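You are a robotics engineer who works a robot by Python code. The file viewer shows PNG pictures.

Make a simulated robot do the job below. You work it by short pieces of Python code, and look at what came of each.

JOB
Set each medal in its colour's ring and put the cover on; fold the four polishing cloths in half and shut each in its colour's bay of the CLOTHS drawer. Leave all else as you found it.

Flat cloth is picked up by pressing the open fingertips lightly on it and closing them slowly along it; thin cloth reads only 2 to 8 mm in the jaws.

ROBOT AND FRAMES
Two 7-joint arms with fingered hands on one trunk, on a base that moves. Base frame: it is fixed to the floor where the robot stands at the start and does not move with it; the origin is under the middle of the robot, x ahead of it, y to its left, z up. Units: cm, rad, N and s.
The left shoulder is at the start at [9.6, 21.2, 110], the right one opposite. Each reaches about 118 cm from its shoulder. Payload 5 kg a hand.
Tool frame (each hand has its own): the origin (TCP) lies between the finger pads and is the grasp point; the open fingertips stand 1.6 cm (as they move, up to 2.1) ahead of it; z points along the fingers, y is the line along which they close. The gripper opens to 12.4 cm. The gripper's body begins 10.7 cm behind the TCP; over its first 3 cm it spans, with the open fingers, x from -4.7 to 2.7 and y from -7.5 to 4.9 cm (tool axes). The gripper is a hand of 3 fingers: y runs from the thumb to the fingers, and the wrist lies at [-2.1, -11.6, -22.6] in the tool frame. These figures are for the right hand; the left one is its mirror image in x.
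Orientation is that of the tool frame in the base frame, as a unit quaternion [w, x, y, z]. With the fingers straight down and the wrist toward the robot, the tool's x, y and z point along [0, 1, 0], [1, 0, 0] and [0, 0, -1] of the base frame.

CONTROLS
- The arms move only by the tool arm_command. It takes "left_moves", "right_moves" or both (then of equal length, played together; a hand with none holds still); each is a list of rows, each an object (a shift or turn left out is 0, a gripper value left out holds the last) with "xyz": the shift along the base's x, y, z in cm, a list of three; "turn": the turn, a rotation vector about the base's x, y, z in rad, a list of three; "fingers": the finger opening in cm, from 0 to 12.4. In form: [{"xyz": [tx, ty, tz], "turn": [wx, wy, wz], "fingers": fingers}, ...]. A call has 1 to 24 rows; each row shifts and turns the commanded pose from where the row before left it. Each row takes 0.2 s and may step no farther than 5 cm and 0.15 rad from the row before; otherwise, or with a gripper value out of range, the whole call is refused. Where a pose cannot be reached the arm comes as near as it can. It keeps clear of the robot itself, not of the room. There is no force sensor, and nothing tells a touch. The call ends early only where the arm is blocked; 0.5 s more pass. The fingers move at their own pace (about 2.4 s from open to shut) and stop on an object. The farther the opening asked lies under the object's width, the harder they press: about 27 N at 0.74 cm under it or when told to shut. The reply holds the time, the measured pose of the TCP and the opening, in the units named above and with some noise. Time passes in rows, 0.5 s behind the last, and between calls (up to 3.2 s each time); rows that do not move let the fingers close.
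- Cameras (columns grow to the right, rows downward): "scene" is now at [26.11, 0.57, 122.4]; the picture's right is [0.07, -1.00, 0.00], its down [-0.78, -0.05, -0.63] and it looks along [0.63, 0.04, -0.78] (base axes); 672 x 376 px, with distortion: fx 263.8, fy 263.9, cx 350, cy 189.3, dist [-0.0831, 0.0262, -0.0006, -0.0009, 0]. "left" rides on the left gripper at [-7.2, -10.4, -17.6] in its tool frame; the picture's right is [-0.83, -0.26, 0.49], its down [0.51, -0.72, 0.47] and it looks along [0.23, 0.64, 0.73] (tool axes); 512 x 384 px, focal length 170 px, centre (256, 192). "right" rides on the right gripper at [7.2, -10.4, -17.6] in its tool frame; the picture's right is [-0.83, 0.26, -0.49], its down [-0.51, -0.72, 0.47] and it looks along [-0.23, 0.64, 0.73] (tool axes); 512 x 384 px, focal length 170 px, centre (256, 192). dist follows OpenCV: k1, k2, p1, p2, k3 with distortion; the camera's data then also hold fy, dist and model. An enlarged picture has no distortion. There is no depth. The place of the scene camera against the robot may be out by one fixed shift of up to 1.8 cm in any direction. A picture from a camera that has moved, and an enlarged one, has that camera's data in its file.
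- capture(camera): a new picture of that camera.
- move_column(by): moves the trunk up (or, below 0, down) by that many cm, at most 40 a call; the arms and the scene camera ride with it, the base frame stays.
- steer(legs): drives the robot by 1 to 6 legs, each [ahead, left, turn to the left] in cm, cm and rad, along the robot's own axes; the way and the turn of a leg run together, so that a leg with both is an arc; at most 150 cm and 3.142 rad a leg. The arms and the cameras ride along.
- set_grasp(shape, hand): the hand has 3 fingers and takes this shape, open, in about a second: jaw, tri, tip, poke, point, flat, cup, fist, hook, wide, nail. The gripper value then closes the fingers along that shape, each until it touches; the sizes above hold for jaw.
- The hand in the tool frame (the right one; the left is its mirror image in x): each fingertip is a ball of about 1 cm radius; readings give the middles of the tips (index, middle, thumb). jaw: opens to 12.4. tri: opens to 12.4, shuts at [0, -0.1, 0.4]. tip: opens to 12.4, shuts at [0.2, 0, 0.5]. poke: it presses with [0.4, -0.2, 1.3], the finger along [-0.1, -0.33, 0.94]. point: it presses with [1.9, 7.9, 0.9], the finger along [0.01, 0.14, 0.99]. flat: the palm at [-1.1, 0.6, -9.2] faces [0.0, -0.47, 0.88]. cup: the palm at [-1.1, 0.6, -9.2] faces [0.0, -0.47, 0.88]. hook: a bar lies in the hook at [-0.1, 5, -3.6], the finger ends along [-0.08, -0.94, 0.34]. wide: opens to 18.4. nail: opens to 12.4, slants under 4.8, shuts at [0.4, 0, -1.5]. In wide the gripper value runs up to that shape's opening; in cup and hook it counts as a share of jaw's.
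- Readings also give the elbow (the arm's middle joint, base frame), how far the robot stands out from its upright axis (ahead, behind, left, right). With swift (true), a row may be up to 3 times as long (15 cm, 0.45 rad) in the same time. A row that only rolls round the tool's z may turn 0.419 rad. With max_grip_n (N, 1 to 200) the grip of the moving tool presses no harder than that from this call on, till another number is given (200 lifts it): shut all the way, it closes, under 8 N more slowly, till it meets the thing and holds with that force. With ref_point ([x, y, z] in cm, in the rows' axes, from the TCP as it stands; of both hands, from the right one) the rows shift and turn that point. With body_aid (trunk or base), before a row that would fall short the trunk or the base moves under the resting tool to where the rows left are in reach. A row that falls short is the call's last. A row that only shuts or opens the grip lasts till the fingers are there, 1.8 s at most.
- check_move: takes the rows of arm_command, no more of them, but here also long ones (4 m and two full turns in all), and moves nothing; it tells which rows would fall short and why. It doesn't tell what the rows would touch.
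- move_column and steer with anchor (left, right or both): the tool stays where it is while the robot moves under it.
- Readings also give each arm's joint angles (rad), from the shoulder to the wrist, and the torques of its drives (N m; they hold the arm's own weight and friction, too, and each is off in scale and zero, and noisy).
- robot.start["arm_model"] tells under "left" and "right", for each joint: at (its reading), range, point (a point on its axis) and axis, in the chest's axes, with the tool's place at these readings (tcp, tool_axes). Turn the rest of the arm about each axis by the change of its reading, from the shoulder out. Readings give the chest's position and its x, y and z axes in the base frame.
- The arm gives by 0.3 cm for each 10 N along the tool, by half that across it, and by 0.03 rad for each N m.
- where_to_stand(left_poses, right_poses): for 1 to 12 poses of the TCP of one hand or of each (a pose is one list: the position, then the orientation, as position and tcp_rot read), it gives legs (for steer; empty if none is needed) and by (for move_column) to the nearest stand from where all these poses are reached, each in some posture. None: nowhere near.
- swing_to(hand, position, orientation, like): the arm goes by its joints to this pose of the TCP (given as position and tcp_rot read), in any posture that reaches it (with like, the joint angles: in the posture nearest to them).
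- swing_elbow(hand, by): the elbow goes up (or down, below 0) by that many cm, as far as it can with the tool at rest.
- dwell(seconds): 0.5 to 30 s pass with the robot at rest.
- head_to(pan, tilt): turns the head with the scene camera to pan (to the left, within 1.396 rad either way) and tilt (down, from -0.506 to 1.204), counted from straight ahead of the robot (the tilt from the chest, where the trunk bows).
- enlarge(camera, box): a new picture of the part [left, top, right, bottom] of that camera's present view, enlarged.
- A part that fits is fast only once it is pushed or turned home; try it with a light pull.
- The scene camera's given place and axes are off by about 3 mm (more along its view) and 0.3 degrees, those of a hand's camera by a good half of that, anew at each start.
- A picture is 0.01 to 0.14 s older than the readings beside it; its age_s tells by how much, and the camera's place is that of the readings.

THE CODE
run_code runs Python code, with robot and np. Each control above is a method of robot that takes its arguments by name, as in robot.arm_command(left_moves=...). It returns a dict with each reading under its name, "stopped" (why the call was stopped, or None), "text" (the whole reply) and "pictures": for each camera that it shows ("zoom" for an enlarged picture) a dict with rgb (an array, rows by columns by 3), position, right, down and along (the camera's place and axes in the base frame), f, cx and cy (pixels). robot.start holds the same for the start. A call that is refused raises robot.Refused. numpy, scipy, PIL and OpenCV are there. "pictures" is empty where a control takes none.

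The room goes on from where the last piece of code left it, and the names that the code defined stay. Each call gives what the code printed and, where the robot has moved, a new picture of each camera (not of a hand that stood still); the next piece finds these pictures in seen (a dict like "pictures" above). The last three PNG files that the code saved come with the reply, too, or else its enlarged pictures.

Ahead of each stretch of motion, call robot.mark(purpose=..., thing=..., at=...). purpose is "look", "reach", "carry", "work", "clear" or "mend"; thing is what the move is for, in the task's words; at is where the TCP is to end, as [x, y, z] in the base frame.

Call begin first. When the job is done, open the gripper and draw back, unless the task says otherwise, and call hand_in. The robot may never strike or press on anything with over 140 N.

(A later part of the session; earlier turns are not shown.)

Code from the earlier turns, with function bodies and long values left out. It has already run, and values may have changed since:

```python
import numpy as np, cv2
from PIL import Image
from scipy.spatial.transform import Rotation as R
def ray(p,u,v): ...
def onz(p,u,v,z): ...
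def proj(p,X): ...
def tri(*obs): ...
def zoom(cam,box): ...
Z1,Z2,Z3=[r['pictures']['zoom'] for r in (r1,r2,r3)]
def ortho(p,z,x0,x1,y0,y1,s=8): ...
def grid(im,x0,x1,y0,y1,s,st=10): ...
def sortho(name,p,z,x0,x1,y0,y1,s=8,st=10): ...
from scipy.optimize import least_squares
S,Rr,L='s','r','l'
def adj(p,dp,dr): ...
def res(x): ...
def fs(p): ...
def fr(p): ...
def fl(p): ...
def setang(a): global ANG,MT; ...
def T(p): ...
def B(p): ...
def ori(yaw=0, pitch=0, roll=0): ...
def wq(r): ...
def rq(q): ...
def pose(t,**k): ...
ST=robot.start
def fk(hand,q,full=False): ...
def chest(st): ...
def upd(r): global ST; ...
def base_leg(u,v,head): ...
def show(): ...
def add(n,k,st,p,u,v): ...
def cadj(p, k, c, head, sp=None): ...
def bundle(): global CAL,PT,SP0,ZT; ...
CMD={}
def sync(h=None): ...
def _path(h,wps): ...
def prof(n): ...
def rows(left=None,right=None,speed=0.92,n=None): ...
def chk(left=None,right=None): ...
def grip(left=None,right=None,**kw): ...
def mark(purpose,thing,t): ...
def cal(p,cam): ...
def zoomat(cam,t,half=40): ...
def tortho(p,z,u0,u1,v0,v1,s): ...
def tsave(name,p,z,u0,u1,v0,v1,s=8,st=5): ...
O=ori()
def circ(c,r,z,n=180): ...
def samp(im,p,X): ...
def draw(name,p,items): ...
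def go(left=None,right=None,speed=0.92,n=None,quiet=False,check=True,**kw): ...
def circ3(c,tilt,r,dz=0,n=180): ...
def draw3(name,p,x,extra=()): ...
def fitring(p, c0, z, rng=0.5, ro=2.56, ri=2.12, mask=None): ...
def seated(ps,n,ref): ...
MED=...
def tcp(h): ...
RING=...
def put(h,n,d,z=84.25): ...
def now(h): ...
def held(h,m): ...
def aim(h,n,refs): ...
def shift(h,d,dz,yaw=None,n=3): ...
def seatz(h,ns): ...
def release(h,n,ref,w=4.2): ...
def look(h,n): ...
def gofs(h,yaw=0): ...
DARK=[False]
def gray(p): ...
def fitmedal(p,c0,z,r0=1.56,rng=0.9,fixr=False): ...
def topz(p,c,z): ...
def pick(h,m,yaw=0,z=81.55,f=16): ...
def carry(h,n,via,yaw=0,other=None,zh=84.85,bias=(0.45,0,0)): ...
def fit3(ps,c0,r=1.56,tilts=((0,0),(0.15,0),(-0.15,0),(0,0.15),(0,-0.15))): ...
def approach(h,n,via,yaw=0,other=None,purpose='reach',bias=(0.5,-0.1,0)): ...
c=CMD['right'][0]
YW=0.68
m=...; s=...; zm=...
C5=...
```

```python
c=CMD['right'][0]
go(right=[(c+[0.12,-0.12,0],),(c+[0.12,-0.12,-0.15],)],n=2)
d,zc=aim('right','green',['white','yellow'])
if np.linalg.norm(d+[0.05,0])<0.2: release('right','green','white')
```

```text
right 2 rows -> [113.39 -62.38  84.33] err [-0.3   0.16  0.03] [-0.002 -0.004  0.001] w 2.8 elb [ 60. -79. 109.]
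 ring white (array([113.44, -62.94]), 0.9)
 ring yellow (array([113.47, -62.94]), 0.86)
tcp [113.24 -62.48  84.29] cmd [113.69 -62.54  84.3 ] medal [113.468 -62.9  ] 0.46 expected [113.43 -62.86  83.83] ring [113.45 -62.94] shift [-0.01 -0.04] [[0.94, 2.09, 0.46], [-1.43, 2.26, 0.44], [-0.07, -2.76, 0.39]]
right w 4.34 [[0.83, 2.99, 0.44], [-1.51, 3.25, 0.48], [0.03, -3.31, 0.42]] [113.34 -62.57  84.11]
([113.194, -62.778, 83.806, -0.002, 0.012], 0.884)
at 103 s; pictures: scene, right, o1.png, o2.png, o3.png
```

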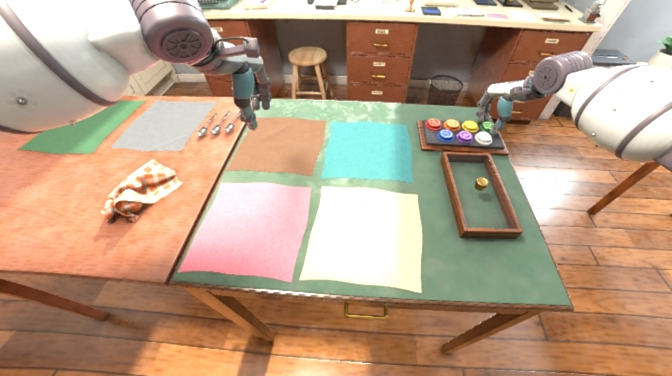

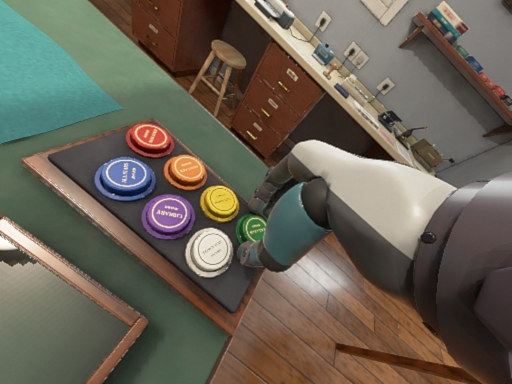

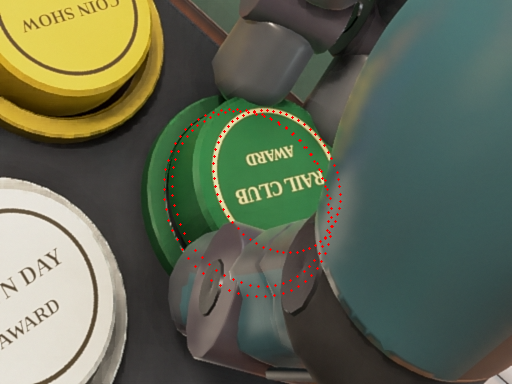

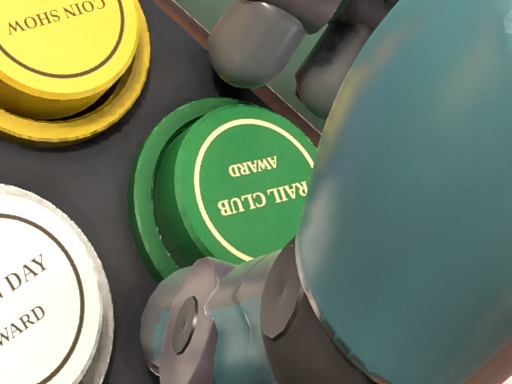

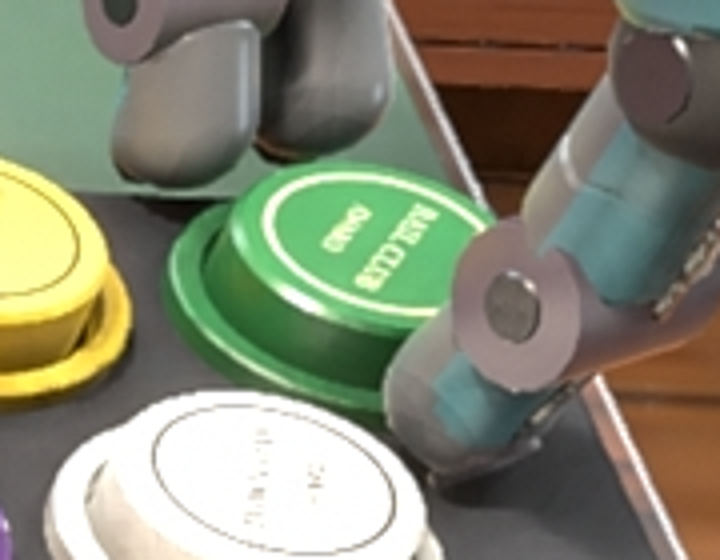

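```python
E1=zoomat('scene',[87.7,-53.5,82],52)
tsave('o1.png',E1,83.3,70,104,-66,-42,24,2)
E2=zoomat('right',[105,-52,82],80)
tsave('o2.png',E2,82.25,96,120,-70,-38,26,2)
E3=zoomat('scene',[87.7,-53.2,84.5],16)
Image.fromarray(E3['rgb']).save('o3.png')
for y0 in(-0.8,-0.6):
    chk(right=[([113,-62.5,88],),([100,-57,91],ori(-0.3)),([87.7,-53.2,89],ori(y0)),([87.7,-53.2,85],),([87.7,-53.2,91],),([95,-54,91],ori(y0+0.8)),([110.3,-54.2,91],ori(y0+1.55)),([110.3,-54.2,86],)])
show()
```

```text
right right hand would fall short: row 7, 8 (row 7: joint 7 at its end (1 is at the shoulder); short by 5.0 cm and 0.244 rad; another posture of the arm reaches the last pose; with body_aid the robot looks for a place from which the rows are in reach)
right right hand would fall short: row 7, 8 (row 7: joint 7 at its end (1 is at the shoulder); short by 8.3 cm and 0.401 rad; another posture of the arm reaches the last pose; with body_aid the robot looks for a place from which the rows are in reach)
left T [91.71 -0.19 99.78] rot [ 0.005 -0.004 -0.002] w 4.89 elb [ 54.  38. 117.] q [1.871, 1.07, -1.302, 2.105, 0.976, -1.353, 1.037]
right T [113.34 -62.57  84.11] rot [-0.003 -0.002  0.251] w 4.34 elb [ 60. -79. 109.] q [1.66, 0.862, -1.19, 1.26, -1.927, 0.894, -3.007]
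base [ 20.59 -24.13] 0.005 chest [ 26.8 -24.4 122.4] t 103.2
at 103 s; pictures: scene, o1.png, o2.png, o3.png
```

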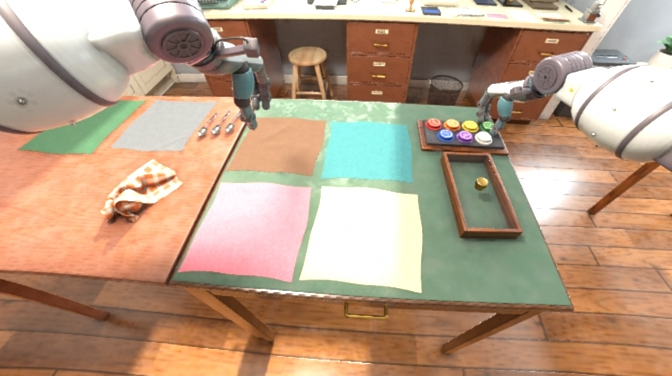

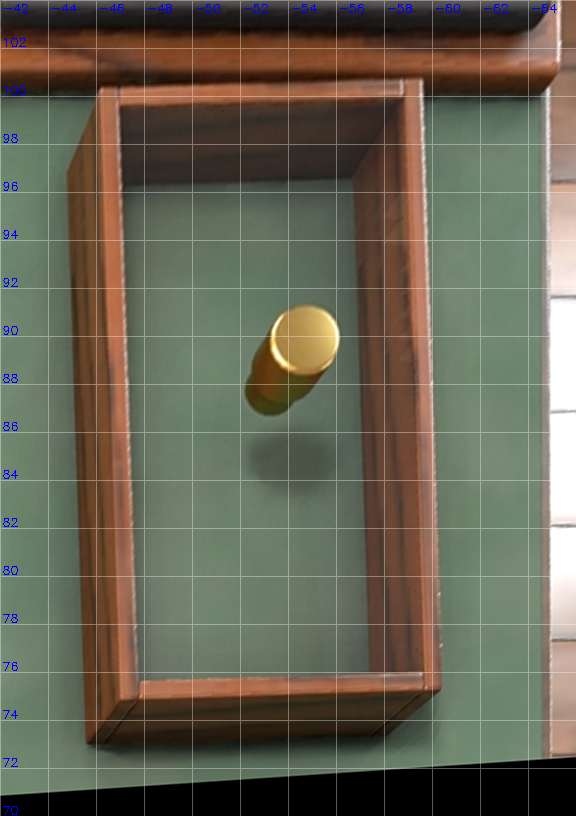

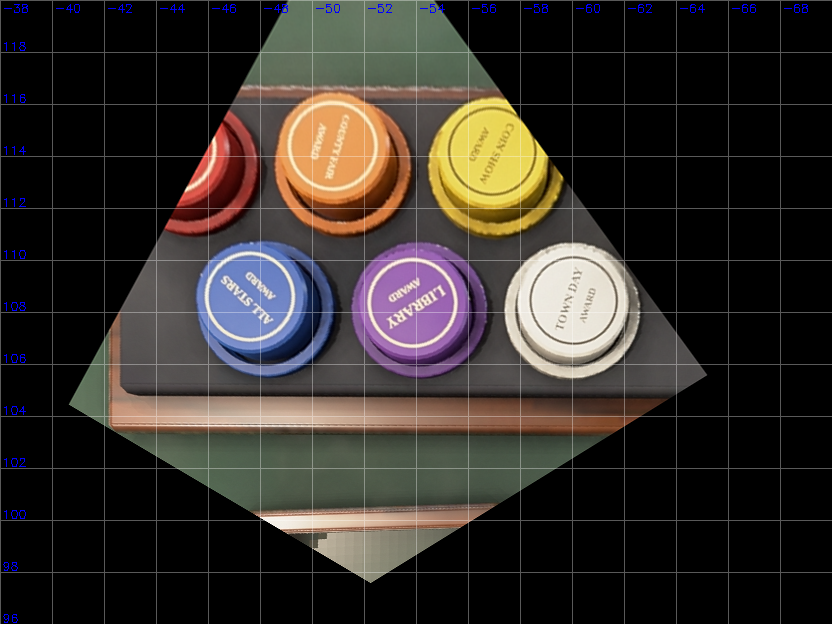

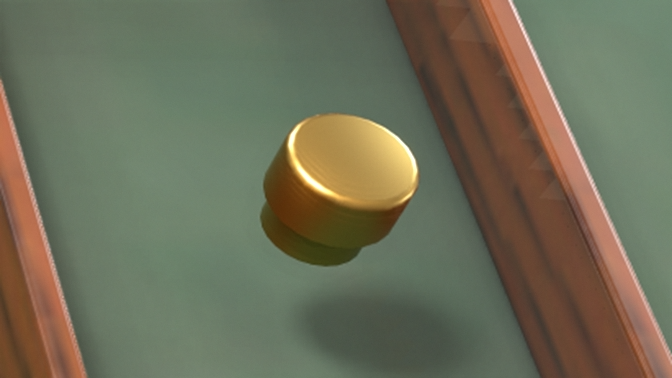

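```python
Y0=-1.45;DY=np.pi/2-0.031-0.008
chk(right=[([113,-62.5,88],),([100,-57,91],ori(-0.6)),([87.8,-53.3,89],ori(Y0)),([87.8,-53.3,85],),([87.8,-53.3,91],),([95,-54,91],ori(Y0+0.8)),([110.5,-54.2,91],ori(Y0+DY)),([110.5,-54.2,86],)])
KN=np.array([87.8,-53.28,0])
t=KN-R.from_rotvec([0,0,Y0]).apply([0,-0.3,0])+[0.4,-0.1,0]
c=CMD['right'][0]
mark('reach','cover',t+[0,0,85.2])
go(right=[(c+[0,0,2.5],ori(0.22),4.6),([106,-60,90],ori(-0.2),5.0),(t+[2,0,90],ori(Y0+0.1),5.0),(t+[0,0,87.3],ori(Y0),5.0)])
show();print(now('right')[0],ST['right_fingertips'])
E4=zoomat('right',[87.8,-53.3,84.5],32)
E5=zoomat('right',[87.8,-53.3,83],130)
tsave('o1.png',E5,83.3,70,104,-66,-42,24,2)
Image.fromarray(E4['rgb']).save('o2.png')
C5=zoomat('scene',[110,-54,83],32);Image.fromarray(C5['rgb']).save('o3.png')
```

```text
right every row is in reach
right 15 rows -> [ 88.28 -53.16  87.04] err [-0.22  0.19 -0.26] [-0.005 -0.005 -0.001] w 4.78 elb [ 62. -80. 115.]
left T [91.71 -0.19 99.76] rot [ 0.005 -0.004 -0.002] w 4.89 elb [ 54.  38. 117.] q [1.871, 1.07, -1.302, 2.105, 0.976, -1.353, 1.037]
right T [ 88.28 -53.16  87.04] rot [ 0.    -0.008 -1.451] w 4.78 elb [ 62. -80. 115.] q [1.915, 0.867, -1.625, 1.958, -2.115, 1.983, -0.639]
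base [ 20.58 -24.14] 0.005 chest [ 26.8 -24.4 122.4] t 106.7
[ 88.28362807 -53.26712371  87.07859414] [[0.79, 3.37, 0.55], [-1.47, 3.39, 0.59], [0.02, -3.62, 0.42]]
at 107 s; pictures: scene, right, o1.png, o2.png, o3.png
```

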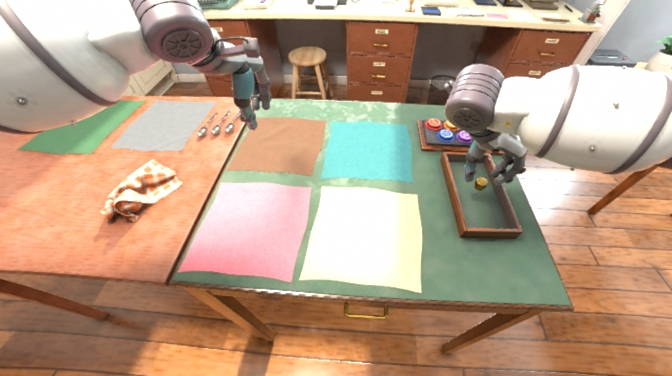

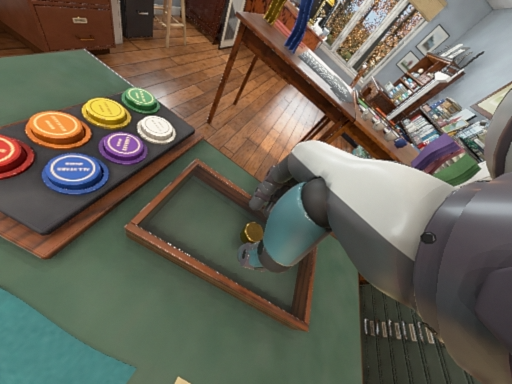

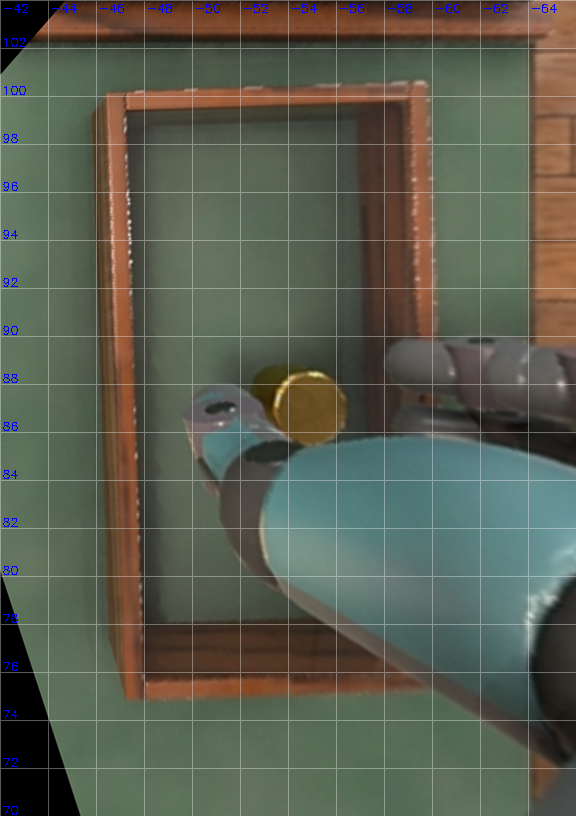

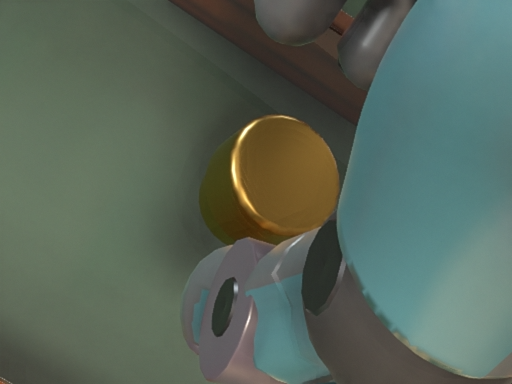

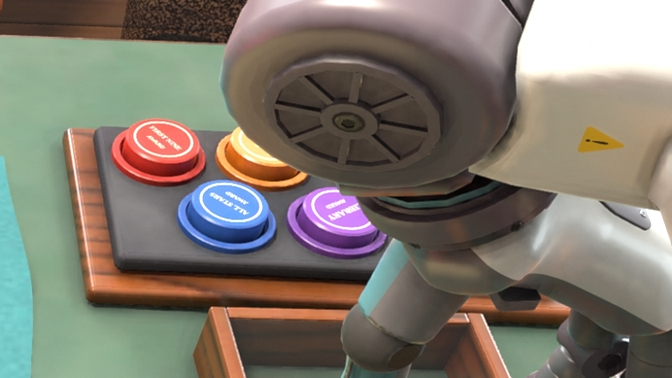

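```python
for n in RING:
    DARK[0]=n in('white','yellow');q=zoomat('right',np.r_[RING[n],83.3],32);print(n,fitmedal(q,RING[n],83.45,rng=0.7),fitring(q,RING[n],82.65,rng=0.7))
DARK[0]=False
d=np.array([88.06,-53.44,85.2])-now('right')[0]
go(right=[(CMD['right'][0]+d*[1,1,0.4],),(CMD['right'][0]+d,None,4.0)],n=4)
grip(right=0,max_grip_n=25)
print(now('right')[0])
E4=zoomat('right',[87.8,-53.3,84.5],32);E5=zoomat('right',[87.8,-53.3,83],130)
tsave('o1.png',E5,83.3,70,104,-66,-42,24,2);Image.fromarray(E4['rgb']).save('o2.png')
```

```text
purple (array([107.886, -54.539,   1.562]), 0.94) (array([107.86, -54.46]), 0.68)
white (array([107.995, -60.375,   1.563]), 0.94) (array([107.87, -60.26]), 0.8)
blue (array([108.075, -48.681,   1.558]), 0.96) (array([107.89, -48.65]), 0.76)
red (array([113.439, -45.769,   1.61 ]), 0.17) (array([113.31, -45.82]), 0.55)
orange (array([113.541, -51.654,   1.562]), 0.93) (array([113.28, -51.55]), 0.74)
yellow (array([113.374, -57.421,   1.562]), 0.93) (array([113.28, -57.36]), 0.77)
green (array([113.436, -63.321,   1.563]), 0.85) (array([113.26, -63.17]), 0.58)
right 4 rows -> [ 88.01 -53.33  85.2 ] err [-0.26  0.18 -0.22] [-0.006 -0.001 -0.001] w 3.99 elb [ 63. -79. 118.]
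right w 1.92 [[0.77, 1.56, 0.56], [-1.5, 1.74, 0.48], [-0.06, -2.51, 0.36]] [ 88.02 -53.37  85.21]
[ 88.0523808  -53.3719465   85.22802227]
at 110 s; pictures: scene, right, o1.png, o2.png
```

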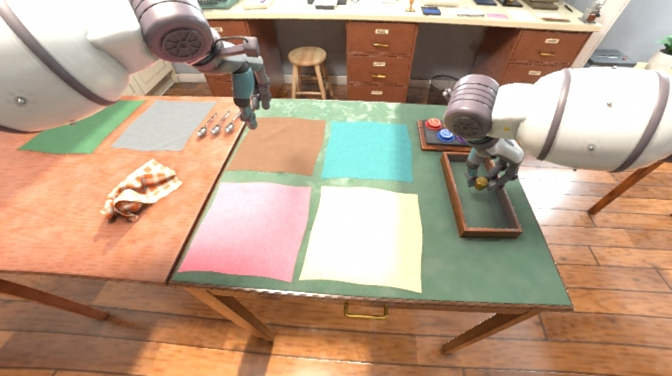

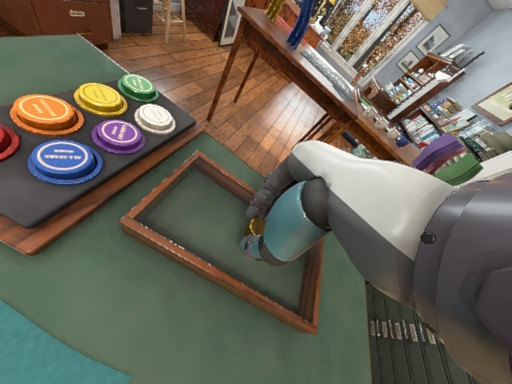

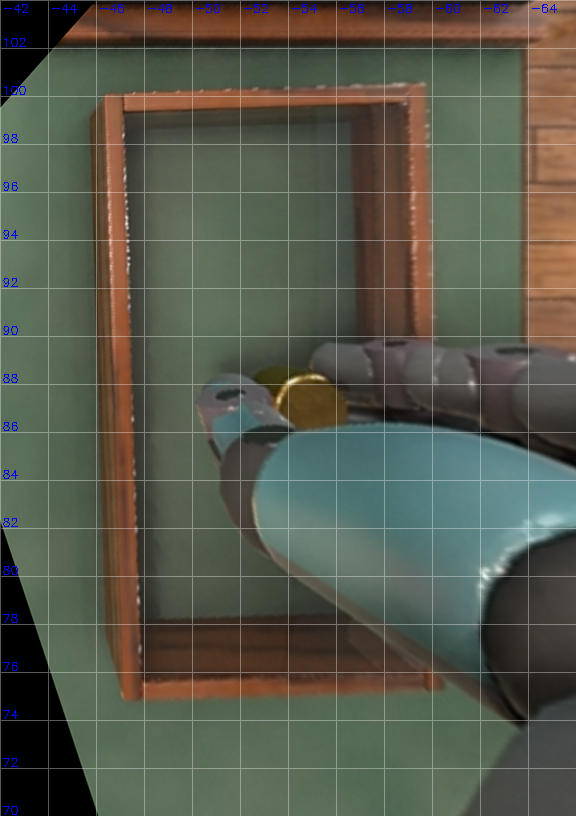

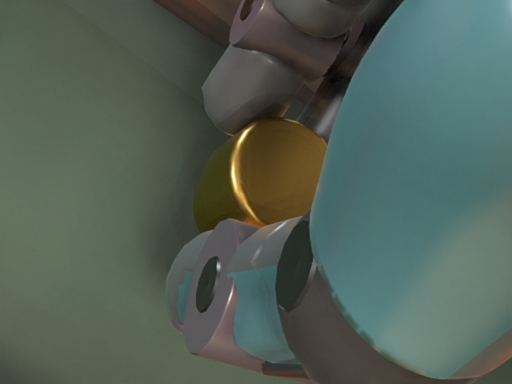

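```python
tp,rt=now('right');COVER_H=[rt.inv().apply(B(np.array(c)-tp)) for c in([100.1,-46.35,83.3],[100.5,-59.75,83.3],[75.3,-60.45,83.3],[74.8,-47.05,83.3])]
c=CMD['right'][0];t=np.array([110.48,-53.83,0])+[0.35,-0.12,0];Y1=Y0+DY
mark('carry','cover',[110.48,-53.83,86.4])
go(right=[(c+[0,0,3],),(c+[0.5,0,5.8],)],n=5);print(ST['right_fingertips'])
E5=zoomat('right',tcp('right')+[0,0,-2],130);tp,rt=now('right')
def drawcov(name,p,tp,rt):
    im=np.ascontiguousarray(p['rgb']).copy()
    for k in COVER_H:
        for dz in(0,3.3):
            u,v=proj(p,B(tp)+rt.apply(k+[0,0,dz]))[0];cv2.circle(im,(int(round(u)),int(round(v))),2,(0,255,0),-1)
    Image.fromarray(im).save(name)
drawcov('o2.png',E5,tp,rt)
if ST['right_grip_width']>1.3:
    go(right=[([97,-53.6,91.3],ori(Y0+0.9)),(t+[-0.5,0,91],ori(Y1)),(t+[0,0,89.2],ori(Y1))],speed=0.7)
    tp,rt=now('right');print(tp,[T(B(tp)+rt.apply(k)).round(2) for k in COVER_H])
    E5=zoomat('right',tp+[0,3,-3],130);drawcov('o1.png',E5,tp,rt)
    C5=zoomat('scene',[110,-54,84],36);drawcov('o3.png',C5,tp,rt)
```

```text
right 5 rows -> [ 88.52 -53.46  91.  ] err [-0.25  0.06 -0.22] [-0.004 -0.001 -0.001] w 1.69 elb [ 63. -78. 127.]
[[1.0, 1.32, 0.36], [-1.63, 1.74, 0.46], [0.01, -2.16, 0.28]]
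right 17 rows -> [110.47 -53.71  89.22] err [-0.36  0.24  0.02] [ 0.003 -0.     0.   ] w 1.69 elb [ 63. -78. 126.]
[110.4381928  -53.62312645  89.16869992] [array([103.91, -41.29,  87.33]), array([117.32, -41.44,  87.26]), array([116.97, -66.65,  87.15]), array([103.56, -66.59,  87.22])]
at 115 s; pictures: scene, right, o2.png, o1.png, o3.png
```

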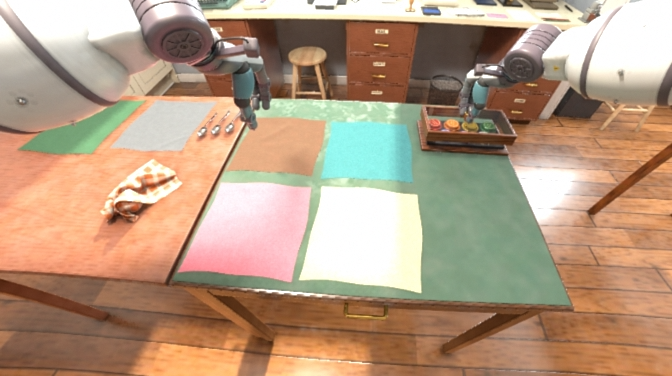

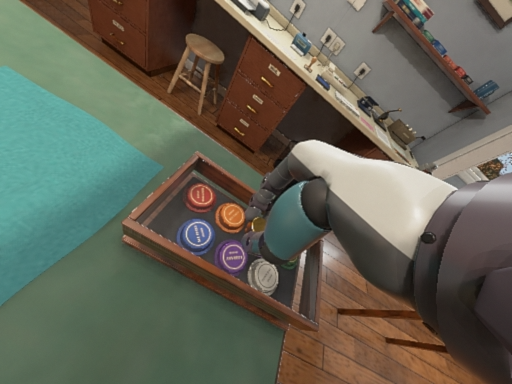

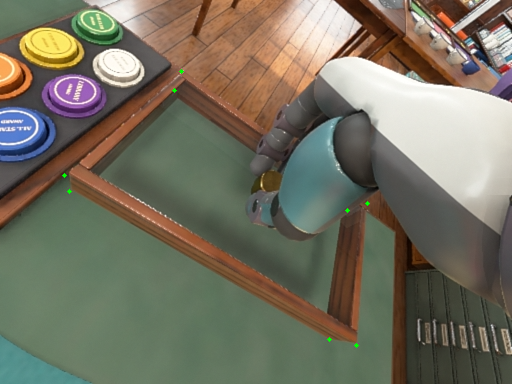

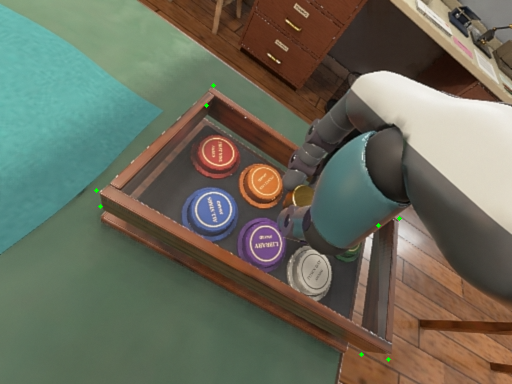

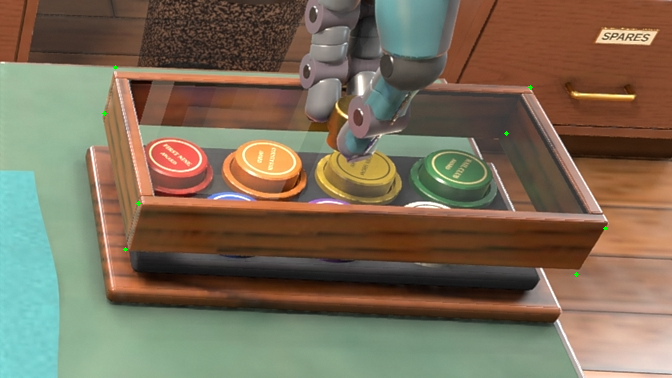

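```python
F1=zoomat('right',[108,-41.5,85],50);F2=zoomat('right',[106,-66,85],50)
Image.fromarray(F1['rgb']).resize((1024,768),Image.BICUBIC).save('o1.png');Image.fromarray(F2['rgb']).resize((1024,768),Image.BICUBIC).save('o2.png')
Image.fromarray(C5['rgb']).resize((1344,756),Image.BICUBIC).save('o3.png')
```

```text
at 115 s; pictures: o1.png, o2.png, o3.png
```

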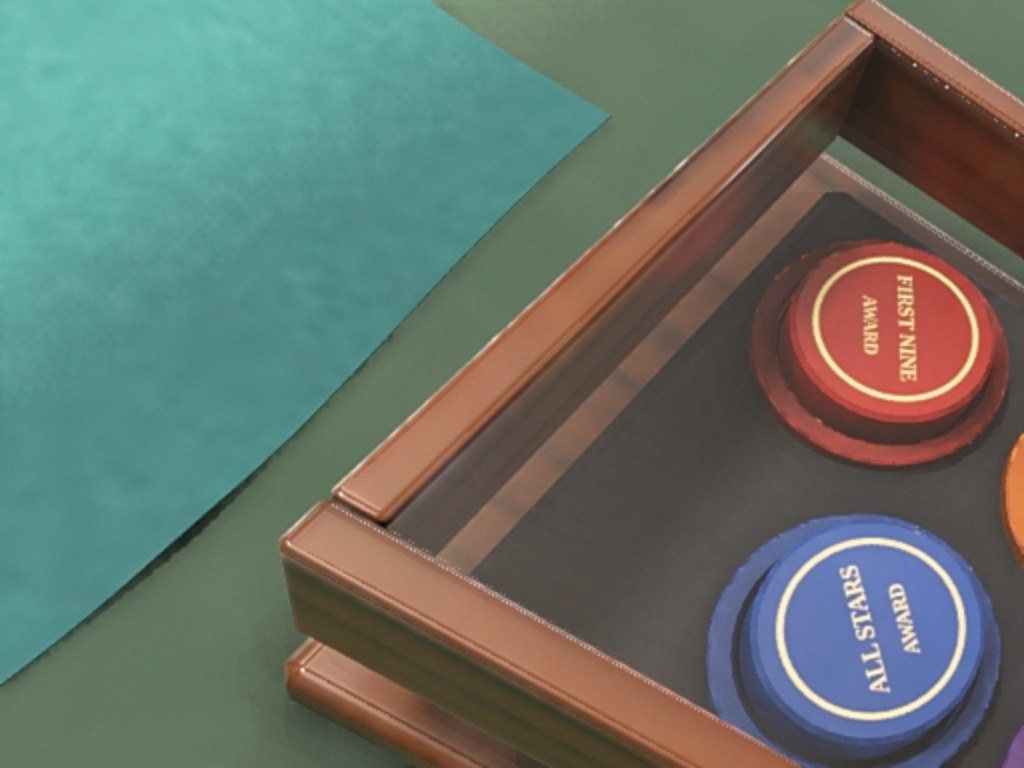

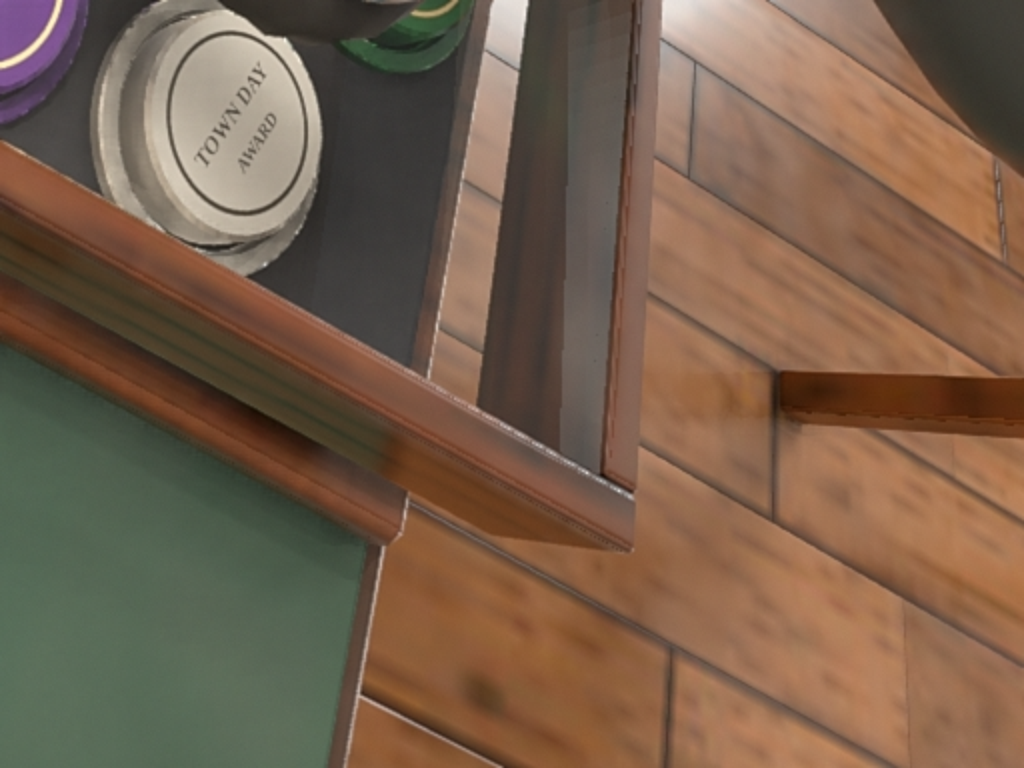

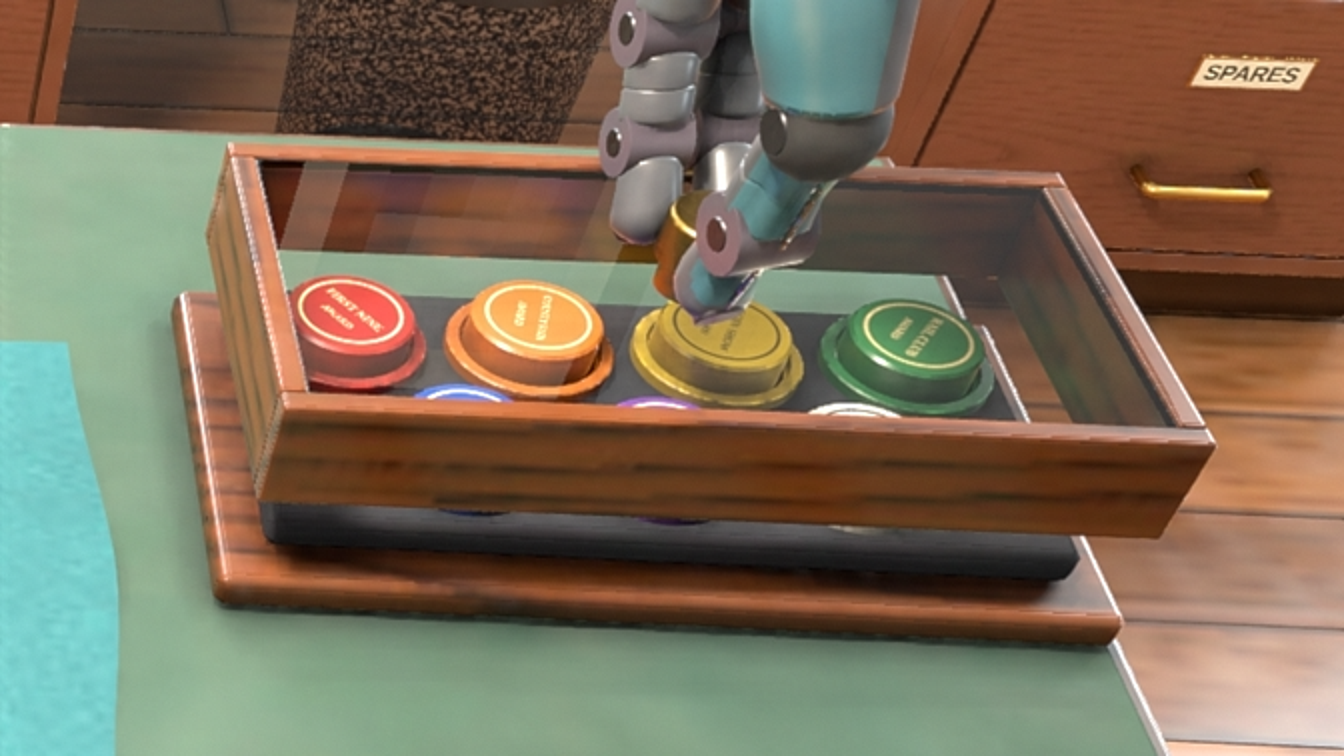

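```python
def fitbox(oc,ot,x0=(110.5,-54.1,83.9)):
    def cpt(x,k):
        d=x[6:9];loc=np.array([{'F':1,'N':-1}[k[1]]*d[0]/2,{'L':1,'R':-1}[k[2]]*d[1]/2,d[2] if k[0]=='t' else 0]);return x[:3]+R.from_rotvec(x[3:6]).apply(loc)
    def tpt(x,k):
        if k in RING: loc=np.r_[RING[k]-[110.5,-54.16],2.65]
        else: loc=np.array([{'F':1,'N':-1}[k[1]]*x[13]/2,{'L':1,'R':-1}[k[2]]*x[14]/2,x[15] if k[0]=='t' else 0])+[x[19],0,0]
        return x[9:12]+R.from_rotvec([0,0,x[12]]).apply(loc)
    def res(x):
        r=[]
        for ob,f in((oc,cpt),(ot,tpt)):
            for k,p,u,v,sc in ob:
                X=f(x,k)+(x[16:19] if p['f']>0 and p['rgb'].shape[1]==672 else 0)
                r+=list((proj(p,B(X))[0]-(np.array([u,v])+0.5)/sc+0.5)/1.2)
        r+=list((x[6:9]-[13.4,25.4,3.3])/0.1)+list(x[16:19]/0.2)+[(x[11]-80)/0.2,(x[13]-14.2)/.5,(x[14]-26)/.5,(x[15]-1)/.3,x[19]/0.3]
        return np.array(r)
    s=least_squares(res,np.r_[x0,0,0,0,13.4,25.4,3.3,110.5,-54.16,80,0,14.2,26,1,0,0,0,0],loss='soft_l1');x=s.x
    print('cover bottom centre',x[:3].round(2),'rot',x[3:6].round(3),'dims',x[6:9].round(2));print('tray',x[9:12].round(2),'yaw',x[12].round(3),'dims',x[13:16].round(2),'base off',x[19].round(2),'scene shift',x[16:19].round(2),'rms',np.sqrt(np.mean(s.fun**2)).round(2))
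    return x
def ringobs(p,ns):
    o=[]
    for n in ns:
        f,s=fitring(p,RING[n],82.65,rng=0.7)
        if s>0.5:o.append((n,p,*proj(p,B(np.r_[f,82.65]))[0],1))
        print(n,f,s)
    return o
oc=[('tFL',C5,229,143,2),('tFR',C5,1060,174,2),('tNL',C5,282,404,2),('tNR',C5,1216,445,2),('bNL',C5,256,499,2),('bNR',C5,1162,538,2),('bFL',C5,207,234,2),('tNL',F1,277,543,2),('bNL',F1,296,630,2),('tFL',F1,862,-5,2),('tNR',F2,635,553,2),('bNR',F2,495,535,2)]
ot=[('tNL',C5,216,582,2),('bNL',C5,213,604,2),('tNR',C5,1125,622,2),('bNR',C5,1114,646,2),('tFL',C5,175,294,2),('tNL',F1,281,662,2),('bNL',F1,285,696,2),('tFL',F1,825,150,2),('tNR',F2,405,540,2)]
ot+=ringobs(F1,['red','blue'])+ringobs(F2,['white'])+ringobs(C5,['orange','yellow','green'])
xb=fitbox(oc,ot);print(now('right')[0])
```

```text
red [113.5  -45.54] 0.48
blue [108.06 -48.4 ] 0.6
white [108.04 -60.  ] 0.5
orange [113.57 -51.32] 0.54
yellow [113.53 -57.11] 0.45
green [113.48 -62.94] 0.25
cover bottom centre [110.53 -54.22  83.81] rot [0.003 0.023 0.006] dims [13.34 25.42  3.29]
tray [110.57 -54.25  79.97] yaw -0.002 dims [14.06 26.3   0.92] base off 0.18 scene shift [-0.02  0.09  0.09] rms 1.58
[110.4381928  -53.62312645  89.16869992]
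at 115 s; pictures: none, as the robot has not moved
```

```python
c,q0,_=CMD['right'];dq=R.from_rotvec(B([-0.003,-0.023,-0.008]))
piv=xb[:3];tp=now('right')[0];sh=T(dq.apply(B(tp-piv)))+piv-tp
t=c+sh+[0.03,-0.03,0];print(sh)
go(right=[(t+[0,0,-0.7],dq*q0),(t+[0,0,-2.9],dq*q0)],n=7)
print(now('right')[0],ST['right_joint torques'],ST['right_fingertips'])
C5=zoomat('scene',[110,-54,83],36);E5=zoomat('right',[110,-52,83],130)
Image.fromarray(E5['rgb']).resize((1024,768),Image.BICUBIC).save('o2.png');Image.fromarray(C5['rgb']).resize((1344,756),Image.BICUBIC).save('o3.png')
```

```text
[-0.11846472  0.01729017 -0.00528496]
right 7 rows -> [110.44 -53.74  86.42] err [-0.31  0.23  0.13] [ 0.    -0.004 -0.004] w 1.69 elb [ 63. -78. 125.]
[110.35537809 -53.80099698  86.4552895 ] [43.22, -5.5, 16.96, -4.27, -0.27, -0.95, 0.01] [[0.98, 1.29, 0.42], [-1.56, 1.78, 0.45], [0.01, -2.16, 0.28]]
at 117 s; pictures: scene, right, o2.png, o3.png
```

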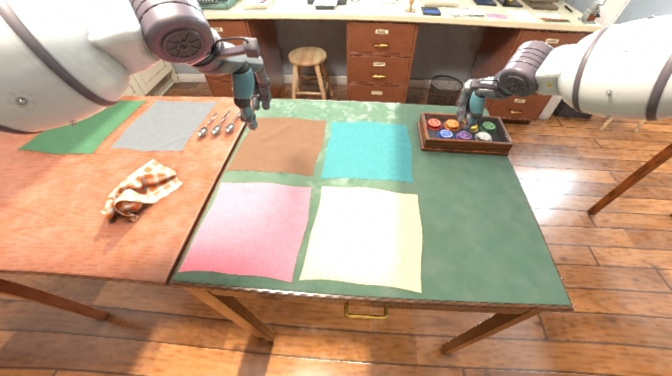

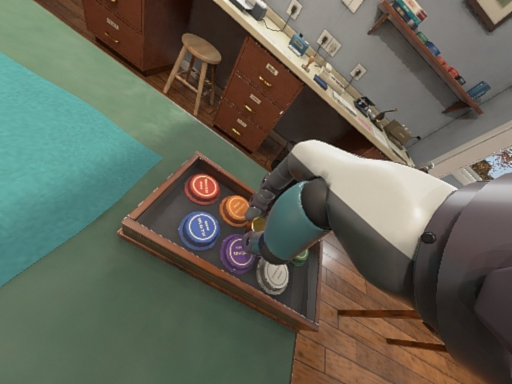

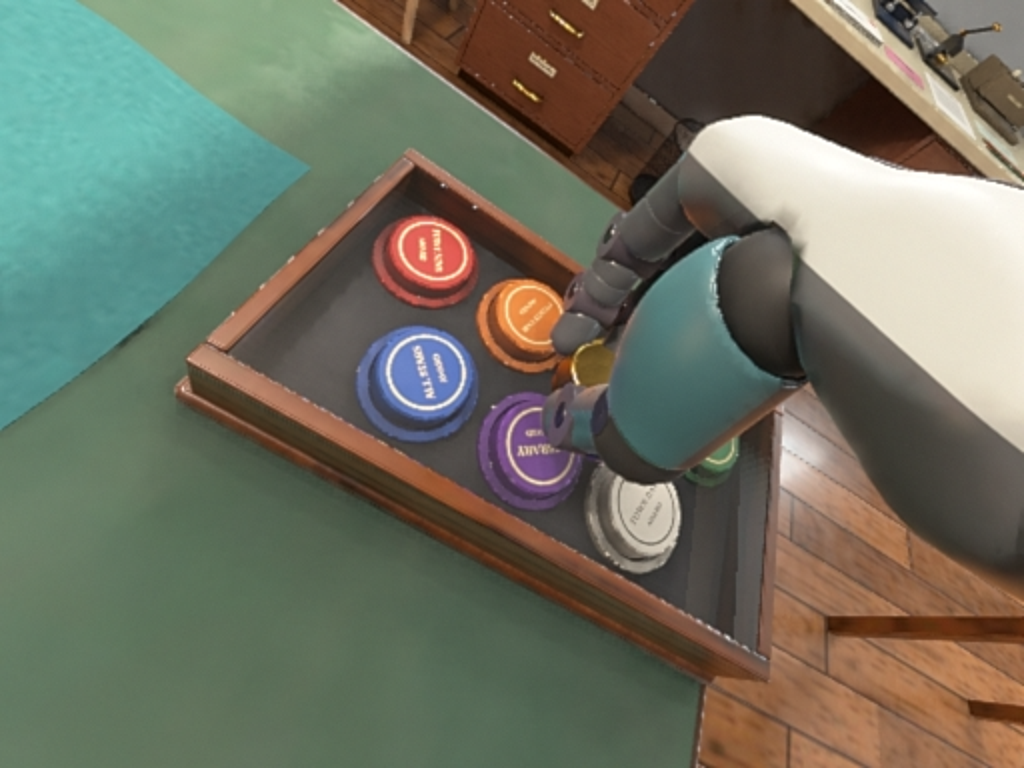

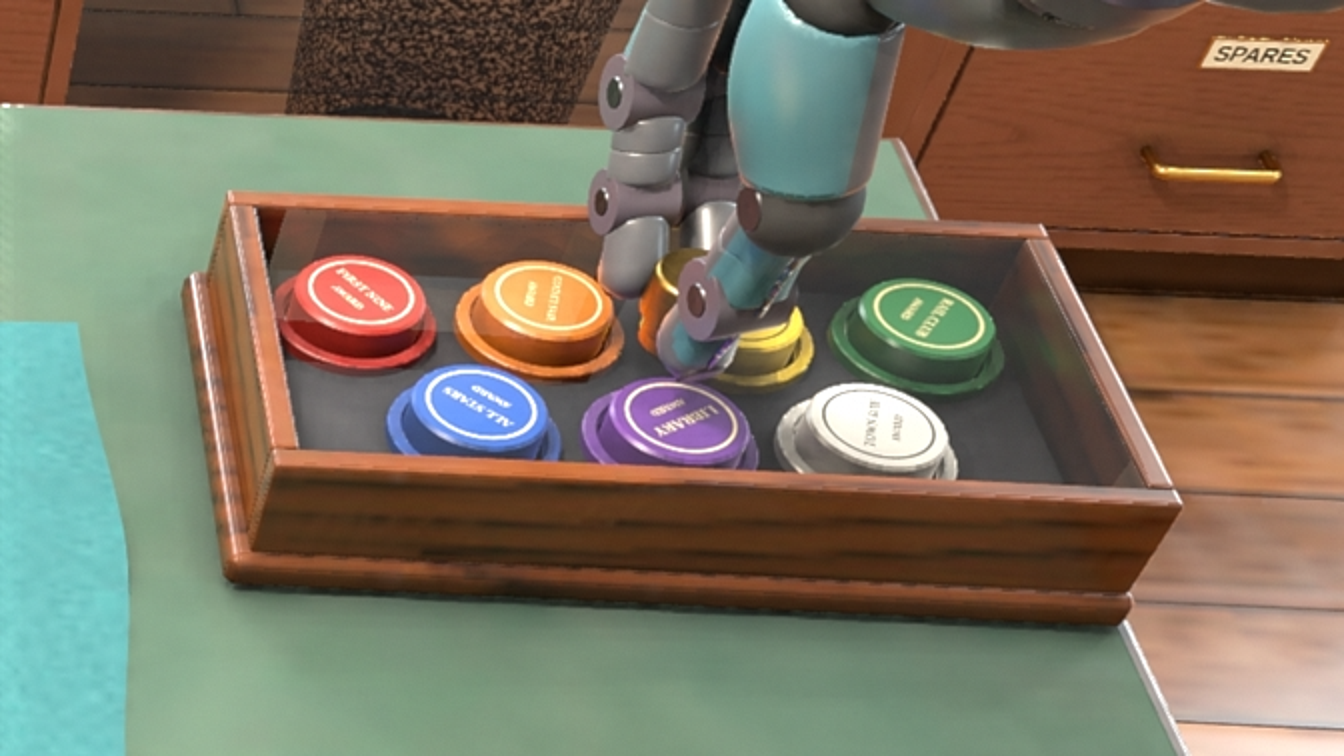

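```python
mark('work','cover',tcp('right')+[0,0,-0.2])
go(right=[(CMD['right'][0]+[0,0,-0.3],)],n=2)
print(now('right')[0],ST['right_joint torques'])
mark('clear','cover',tcp('right'))
grip(right=4.2)
C5=zoomat('scene',[110,-54,83],36);Image.fromarray(C5['rgb']).resize((1344,756),Image.BICUBIC).save('o3.png')
L1=zoomat('left',[110,-48,82],40);Image.fromarray(L1['rgb']).resize((1024,768),Image.BICUBIC).save('o2.png')
```

```text
right 2 rows -> [110.44 -53.73  86.39] err [-0.3   0.24  0.4 ] [ 0.003 -0.007 -0.002] w 1.69 elb [ 63. -78. 125.]
[110.35883279 -53.78837581  86.42677839] [38.91, -6.1, 14.42, -3.78, -0.17, -0.76, 0.04]
right w 4.59 [[0.87, 2.97, 0.48], [-1.59, 3.02, 0.47], [-0.02, -3.69, 0.41]] [110.55 -53.78  86.18]
at 119 s; pictures: scene, right, o3.png, o2.png
```

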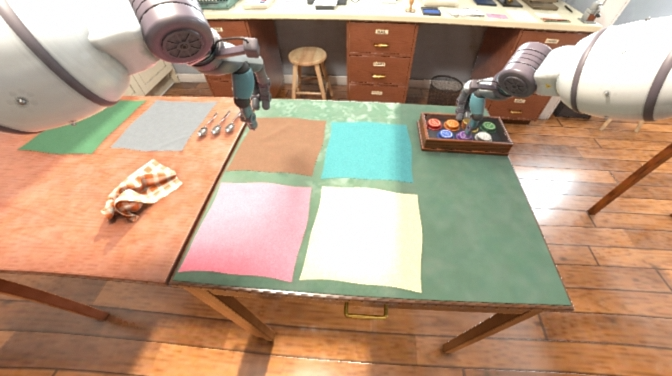

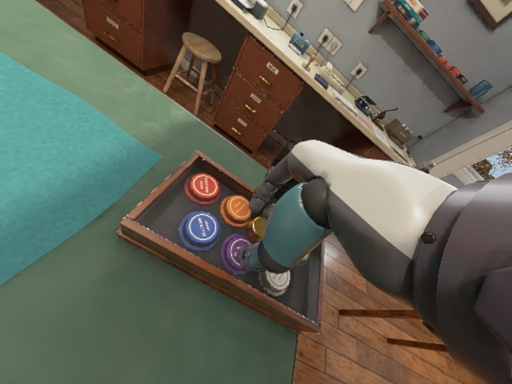

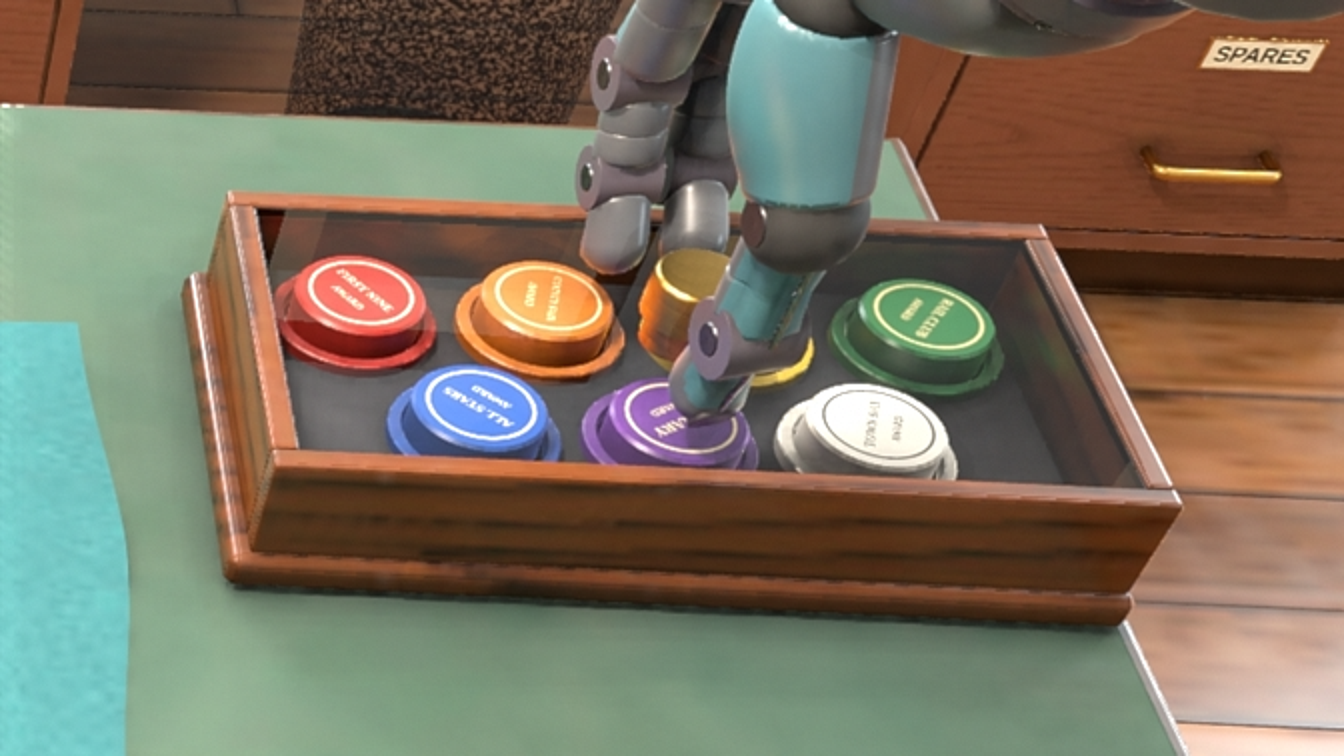

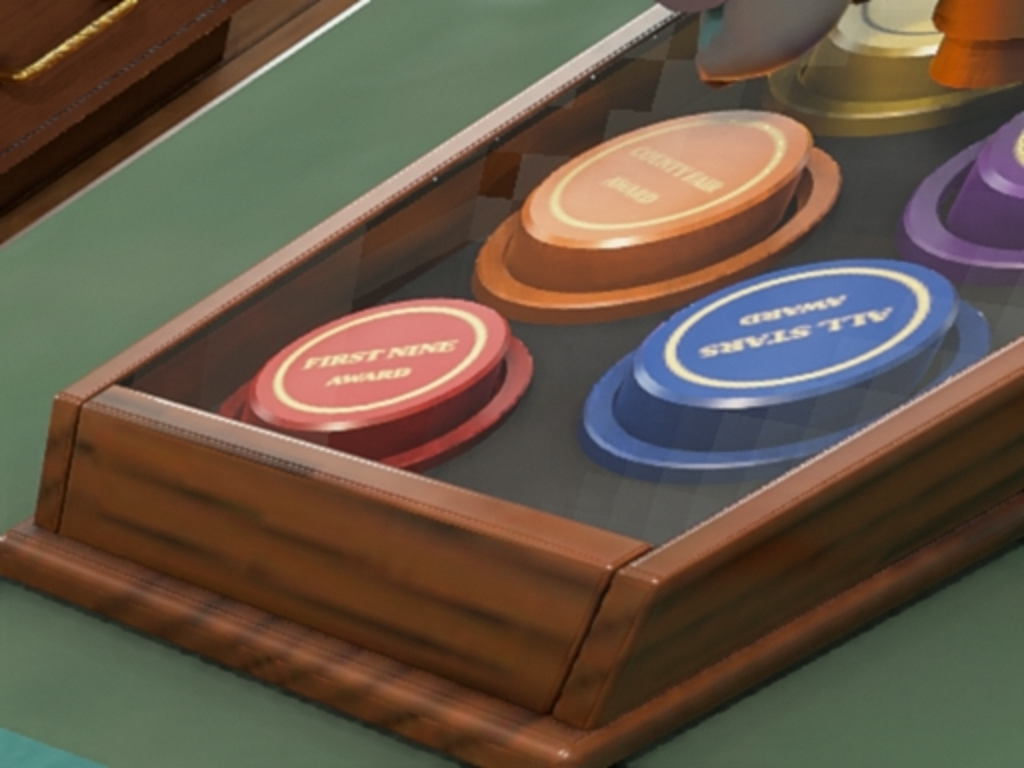

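```python
def vchk(bu,bv,left=None,right=None,full=False):
    x,y,_=ST['robot x, y, heading'];b=T([x,y,0]);sh=np.array([b[0]-bu,b[1]-bv,0]);out={}
    for h,w in(('left',left),('right',right)):
        if not w:continue
        p0,q0,_=CMD[h];rs=[]
        for xx in w:
            p=np.array(xx[0],float)+sh;q=xx[1] if len(xx)>1 and xx[1] is not None else q0
            rs.append({'xyz':[float(a) for a in B(p-p0)],'turn':[float(a) for a in(q*q0.inv()).as_rotvec()]});p0,q0=p,q
        out[h+'_moves']=rs
    t=robot.check_move(**out)['text'];t=' | '.join(l for l in t.split('\n') if 'fingertips' not in l)
    return t if full else t.split('; with body_aid')[0][:230]
for bu,bv in((-15,-12),(-8,-12),(0,-12),(0,0),(8,0),(-15,-24)):
  for yaw in(0,0.5):
    Oh=ori(yaw,1.3)
    print(bu,bv,yaw,vchk(bu,bv,right=[([bu+85,bv-30,92],O),([52,-27,82],ori(yaw*0.5,0.8)),([52,-26.3,72],Oh),([58.9,-26.3,71.1],),([50,-26.3,71.1],),([40,-26.3,71.1],),([34,-26.3,71.1],),([28,-26.3,71.1],)]))
Zd=zoomat('scene',[60,-26,72],100);Image.fromarray(Zd['rgb']).save('o1.png')
# front face views from the start pictures
def face(p,u,v0,v1,z0,z1,s):
    zs=z1-np.arange(int((z1-z0)*s))/s;vs=v1-np.arange(int((v1-v0)*s))/s
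    Z,V=np.meshgrid(zs,vs,indexing='ij');Pp=np.stack([np.full(Z.size,u),V.ravel(),Z.ravel()],1)@MT.T
    uv=proj(p,Pp).astype(np.float32);im=cv2.remap(np.ascontiguousarray(p['rgb']),uv[:,0].reshape(Z.shape),uv[:,1].reshape(Z.shape),cv2.INTER_CUBIC)
    return grid(np.clip(im*1.8,0,255).astype(np.uint8),z0,z1,v0,v1,s,5)
Image.fromarray(face(cadj(Z3,S,CAL[S],0.002,SP0),61.7,-70,20,58,84,13)).save('o2.png')
```

```text
-15 -12 0 right hand would fall short: row 2, 3, 4, 5, 6, 7, 8 (row 2: joint 5 at its end (1 is at the shoulder); short by 14.3 cm and 0.454 rad; another posture of the arm reaches the last pose
-15 -12 0.5 right hand would fall short: row 2, 3, 6, 7, 8 (row 2: joint 5, 7 at its end (1 is at the shoulder); short by 10.4 cm and 0.349 rad; another posture of the arm reaches the last pose
-8 -12 0 right hand would fall short: row 2, 3, 4, 5, 6, 7, 8 (row 2: joint 5 at its end (1 is at the shoulder); short by 17.7 cm and 0.471 rad; another posture of the arm reaches the last pose
-8 -12 0.5 right hand would fall short: row 2, 3, 5, 6, 7, 8 (row 2: joint 5 at its end (1 is at the shoulder); short by 13.9 cm and 0.384 rad; another posture of the arm reaches the last pose
0 -12 0 right hand would fall short: row 2, 3, 4, 5, 6, 7, 8 (row 2: joint 5 at its end (1 is at the shoulder); short by 22.2 cm and 0.471 rad; the last pose is in reach with the trunk moved by -5.0 cm
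0 -12 0.5 right hand would fall short: row 2, 3, 4, 5, 6, 7, 8 (row 2: joint 5, 7 at its end (1 is at the shoulder); short by 17.4 cm and 0.384 rad; another posture of the arm reaches the last pose
0 0 0 right hand would fall short: row 2, 3, 4, 5, 6, 7, 8 (row 2: joint 5 at its end (1 is at the shoulder); short by 20.4 cm and 0.471 rad; another posture of the arm reaches the last pose
0 0 0.5 right hand would fall short: row 7, 8 (row 7: joint 5, 7 at its end (1 is at the shoulder); short by 2.1 cm and 0.017 rad; another posture of the arm reaches the last pose
8 0 0 right hand would fall short: row 2, 3, 4, 5, 6, 7, 8 (row 2: joint 5 at its end (1 is at the shoulder); short by 22.3 cm and 0.419 rad; another posture of the arm reaches the last pose
8 0 0.5 right hand would fall short: row 6, 7, 8 (row 6: joint 5, 7 at its end (1 is at the shoulder); short by 3.8 cm and 0.017 rad; another posture of the arm reaches the last pose
-15 -24 0 right hand would fall short: row 2, 3, 4, 5, 6, 7, 8 (row 2: joint 5 at its end (1 is at the shoulder); short by 18.3 cm and 0.454 rad; another posture of the arm reaches the last pose
-15 -24 0.5 right hand would fall short: row 2, 3, 4, 5, 6, 7, 8 (row 2: joint 5 at its end (1 is at the shoulder); short by 18.8 cm and 0.471 rad; another posture of the arm reaches the last pose
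at 119 s; pictures: scene, o1.png, o2.png
```

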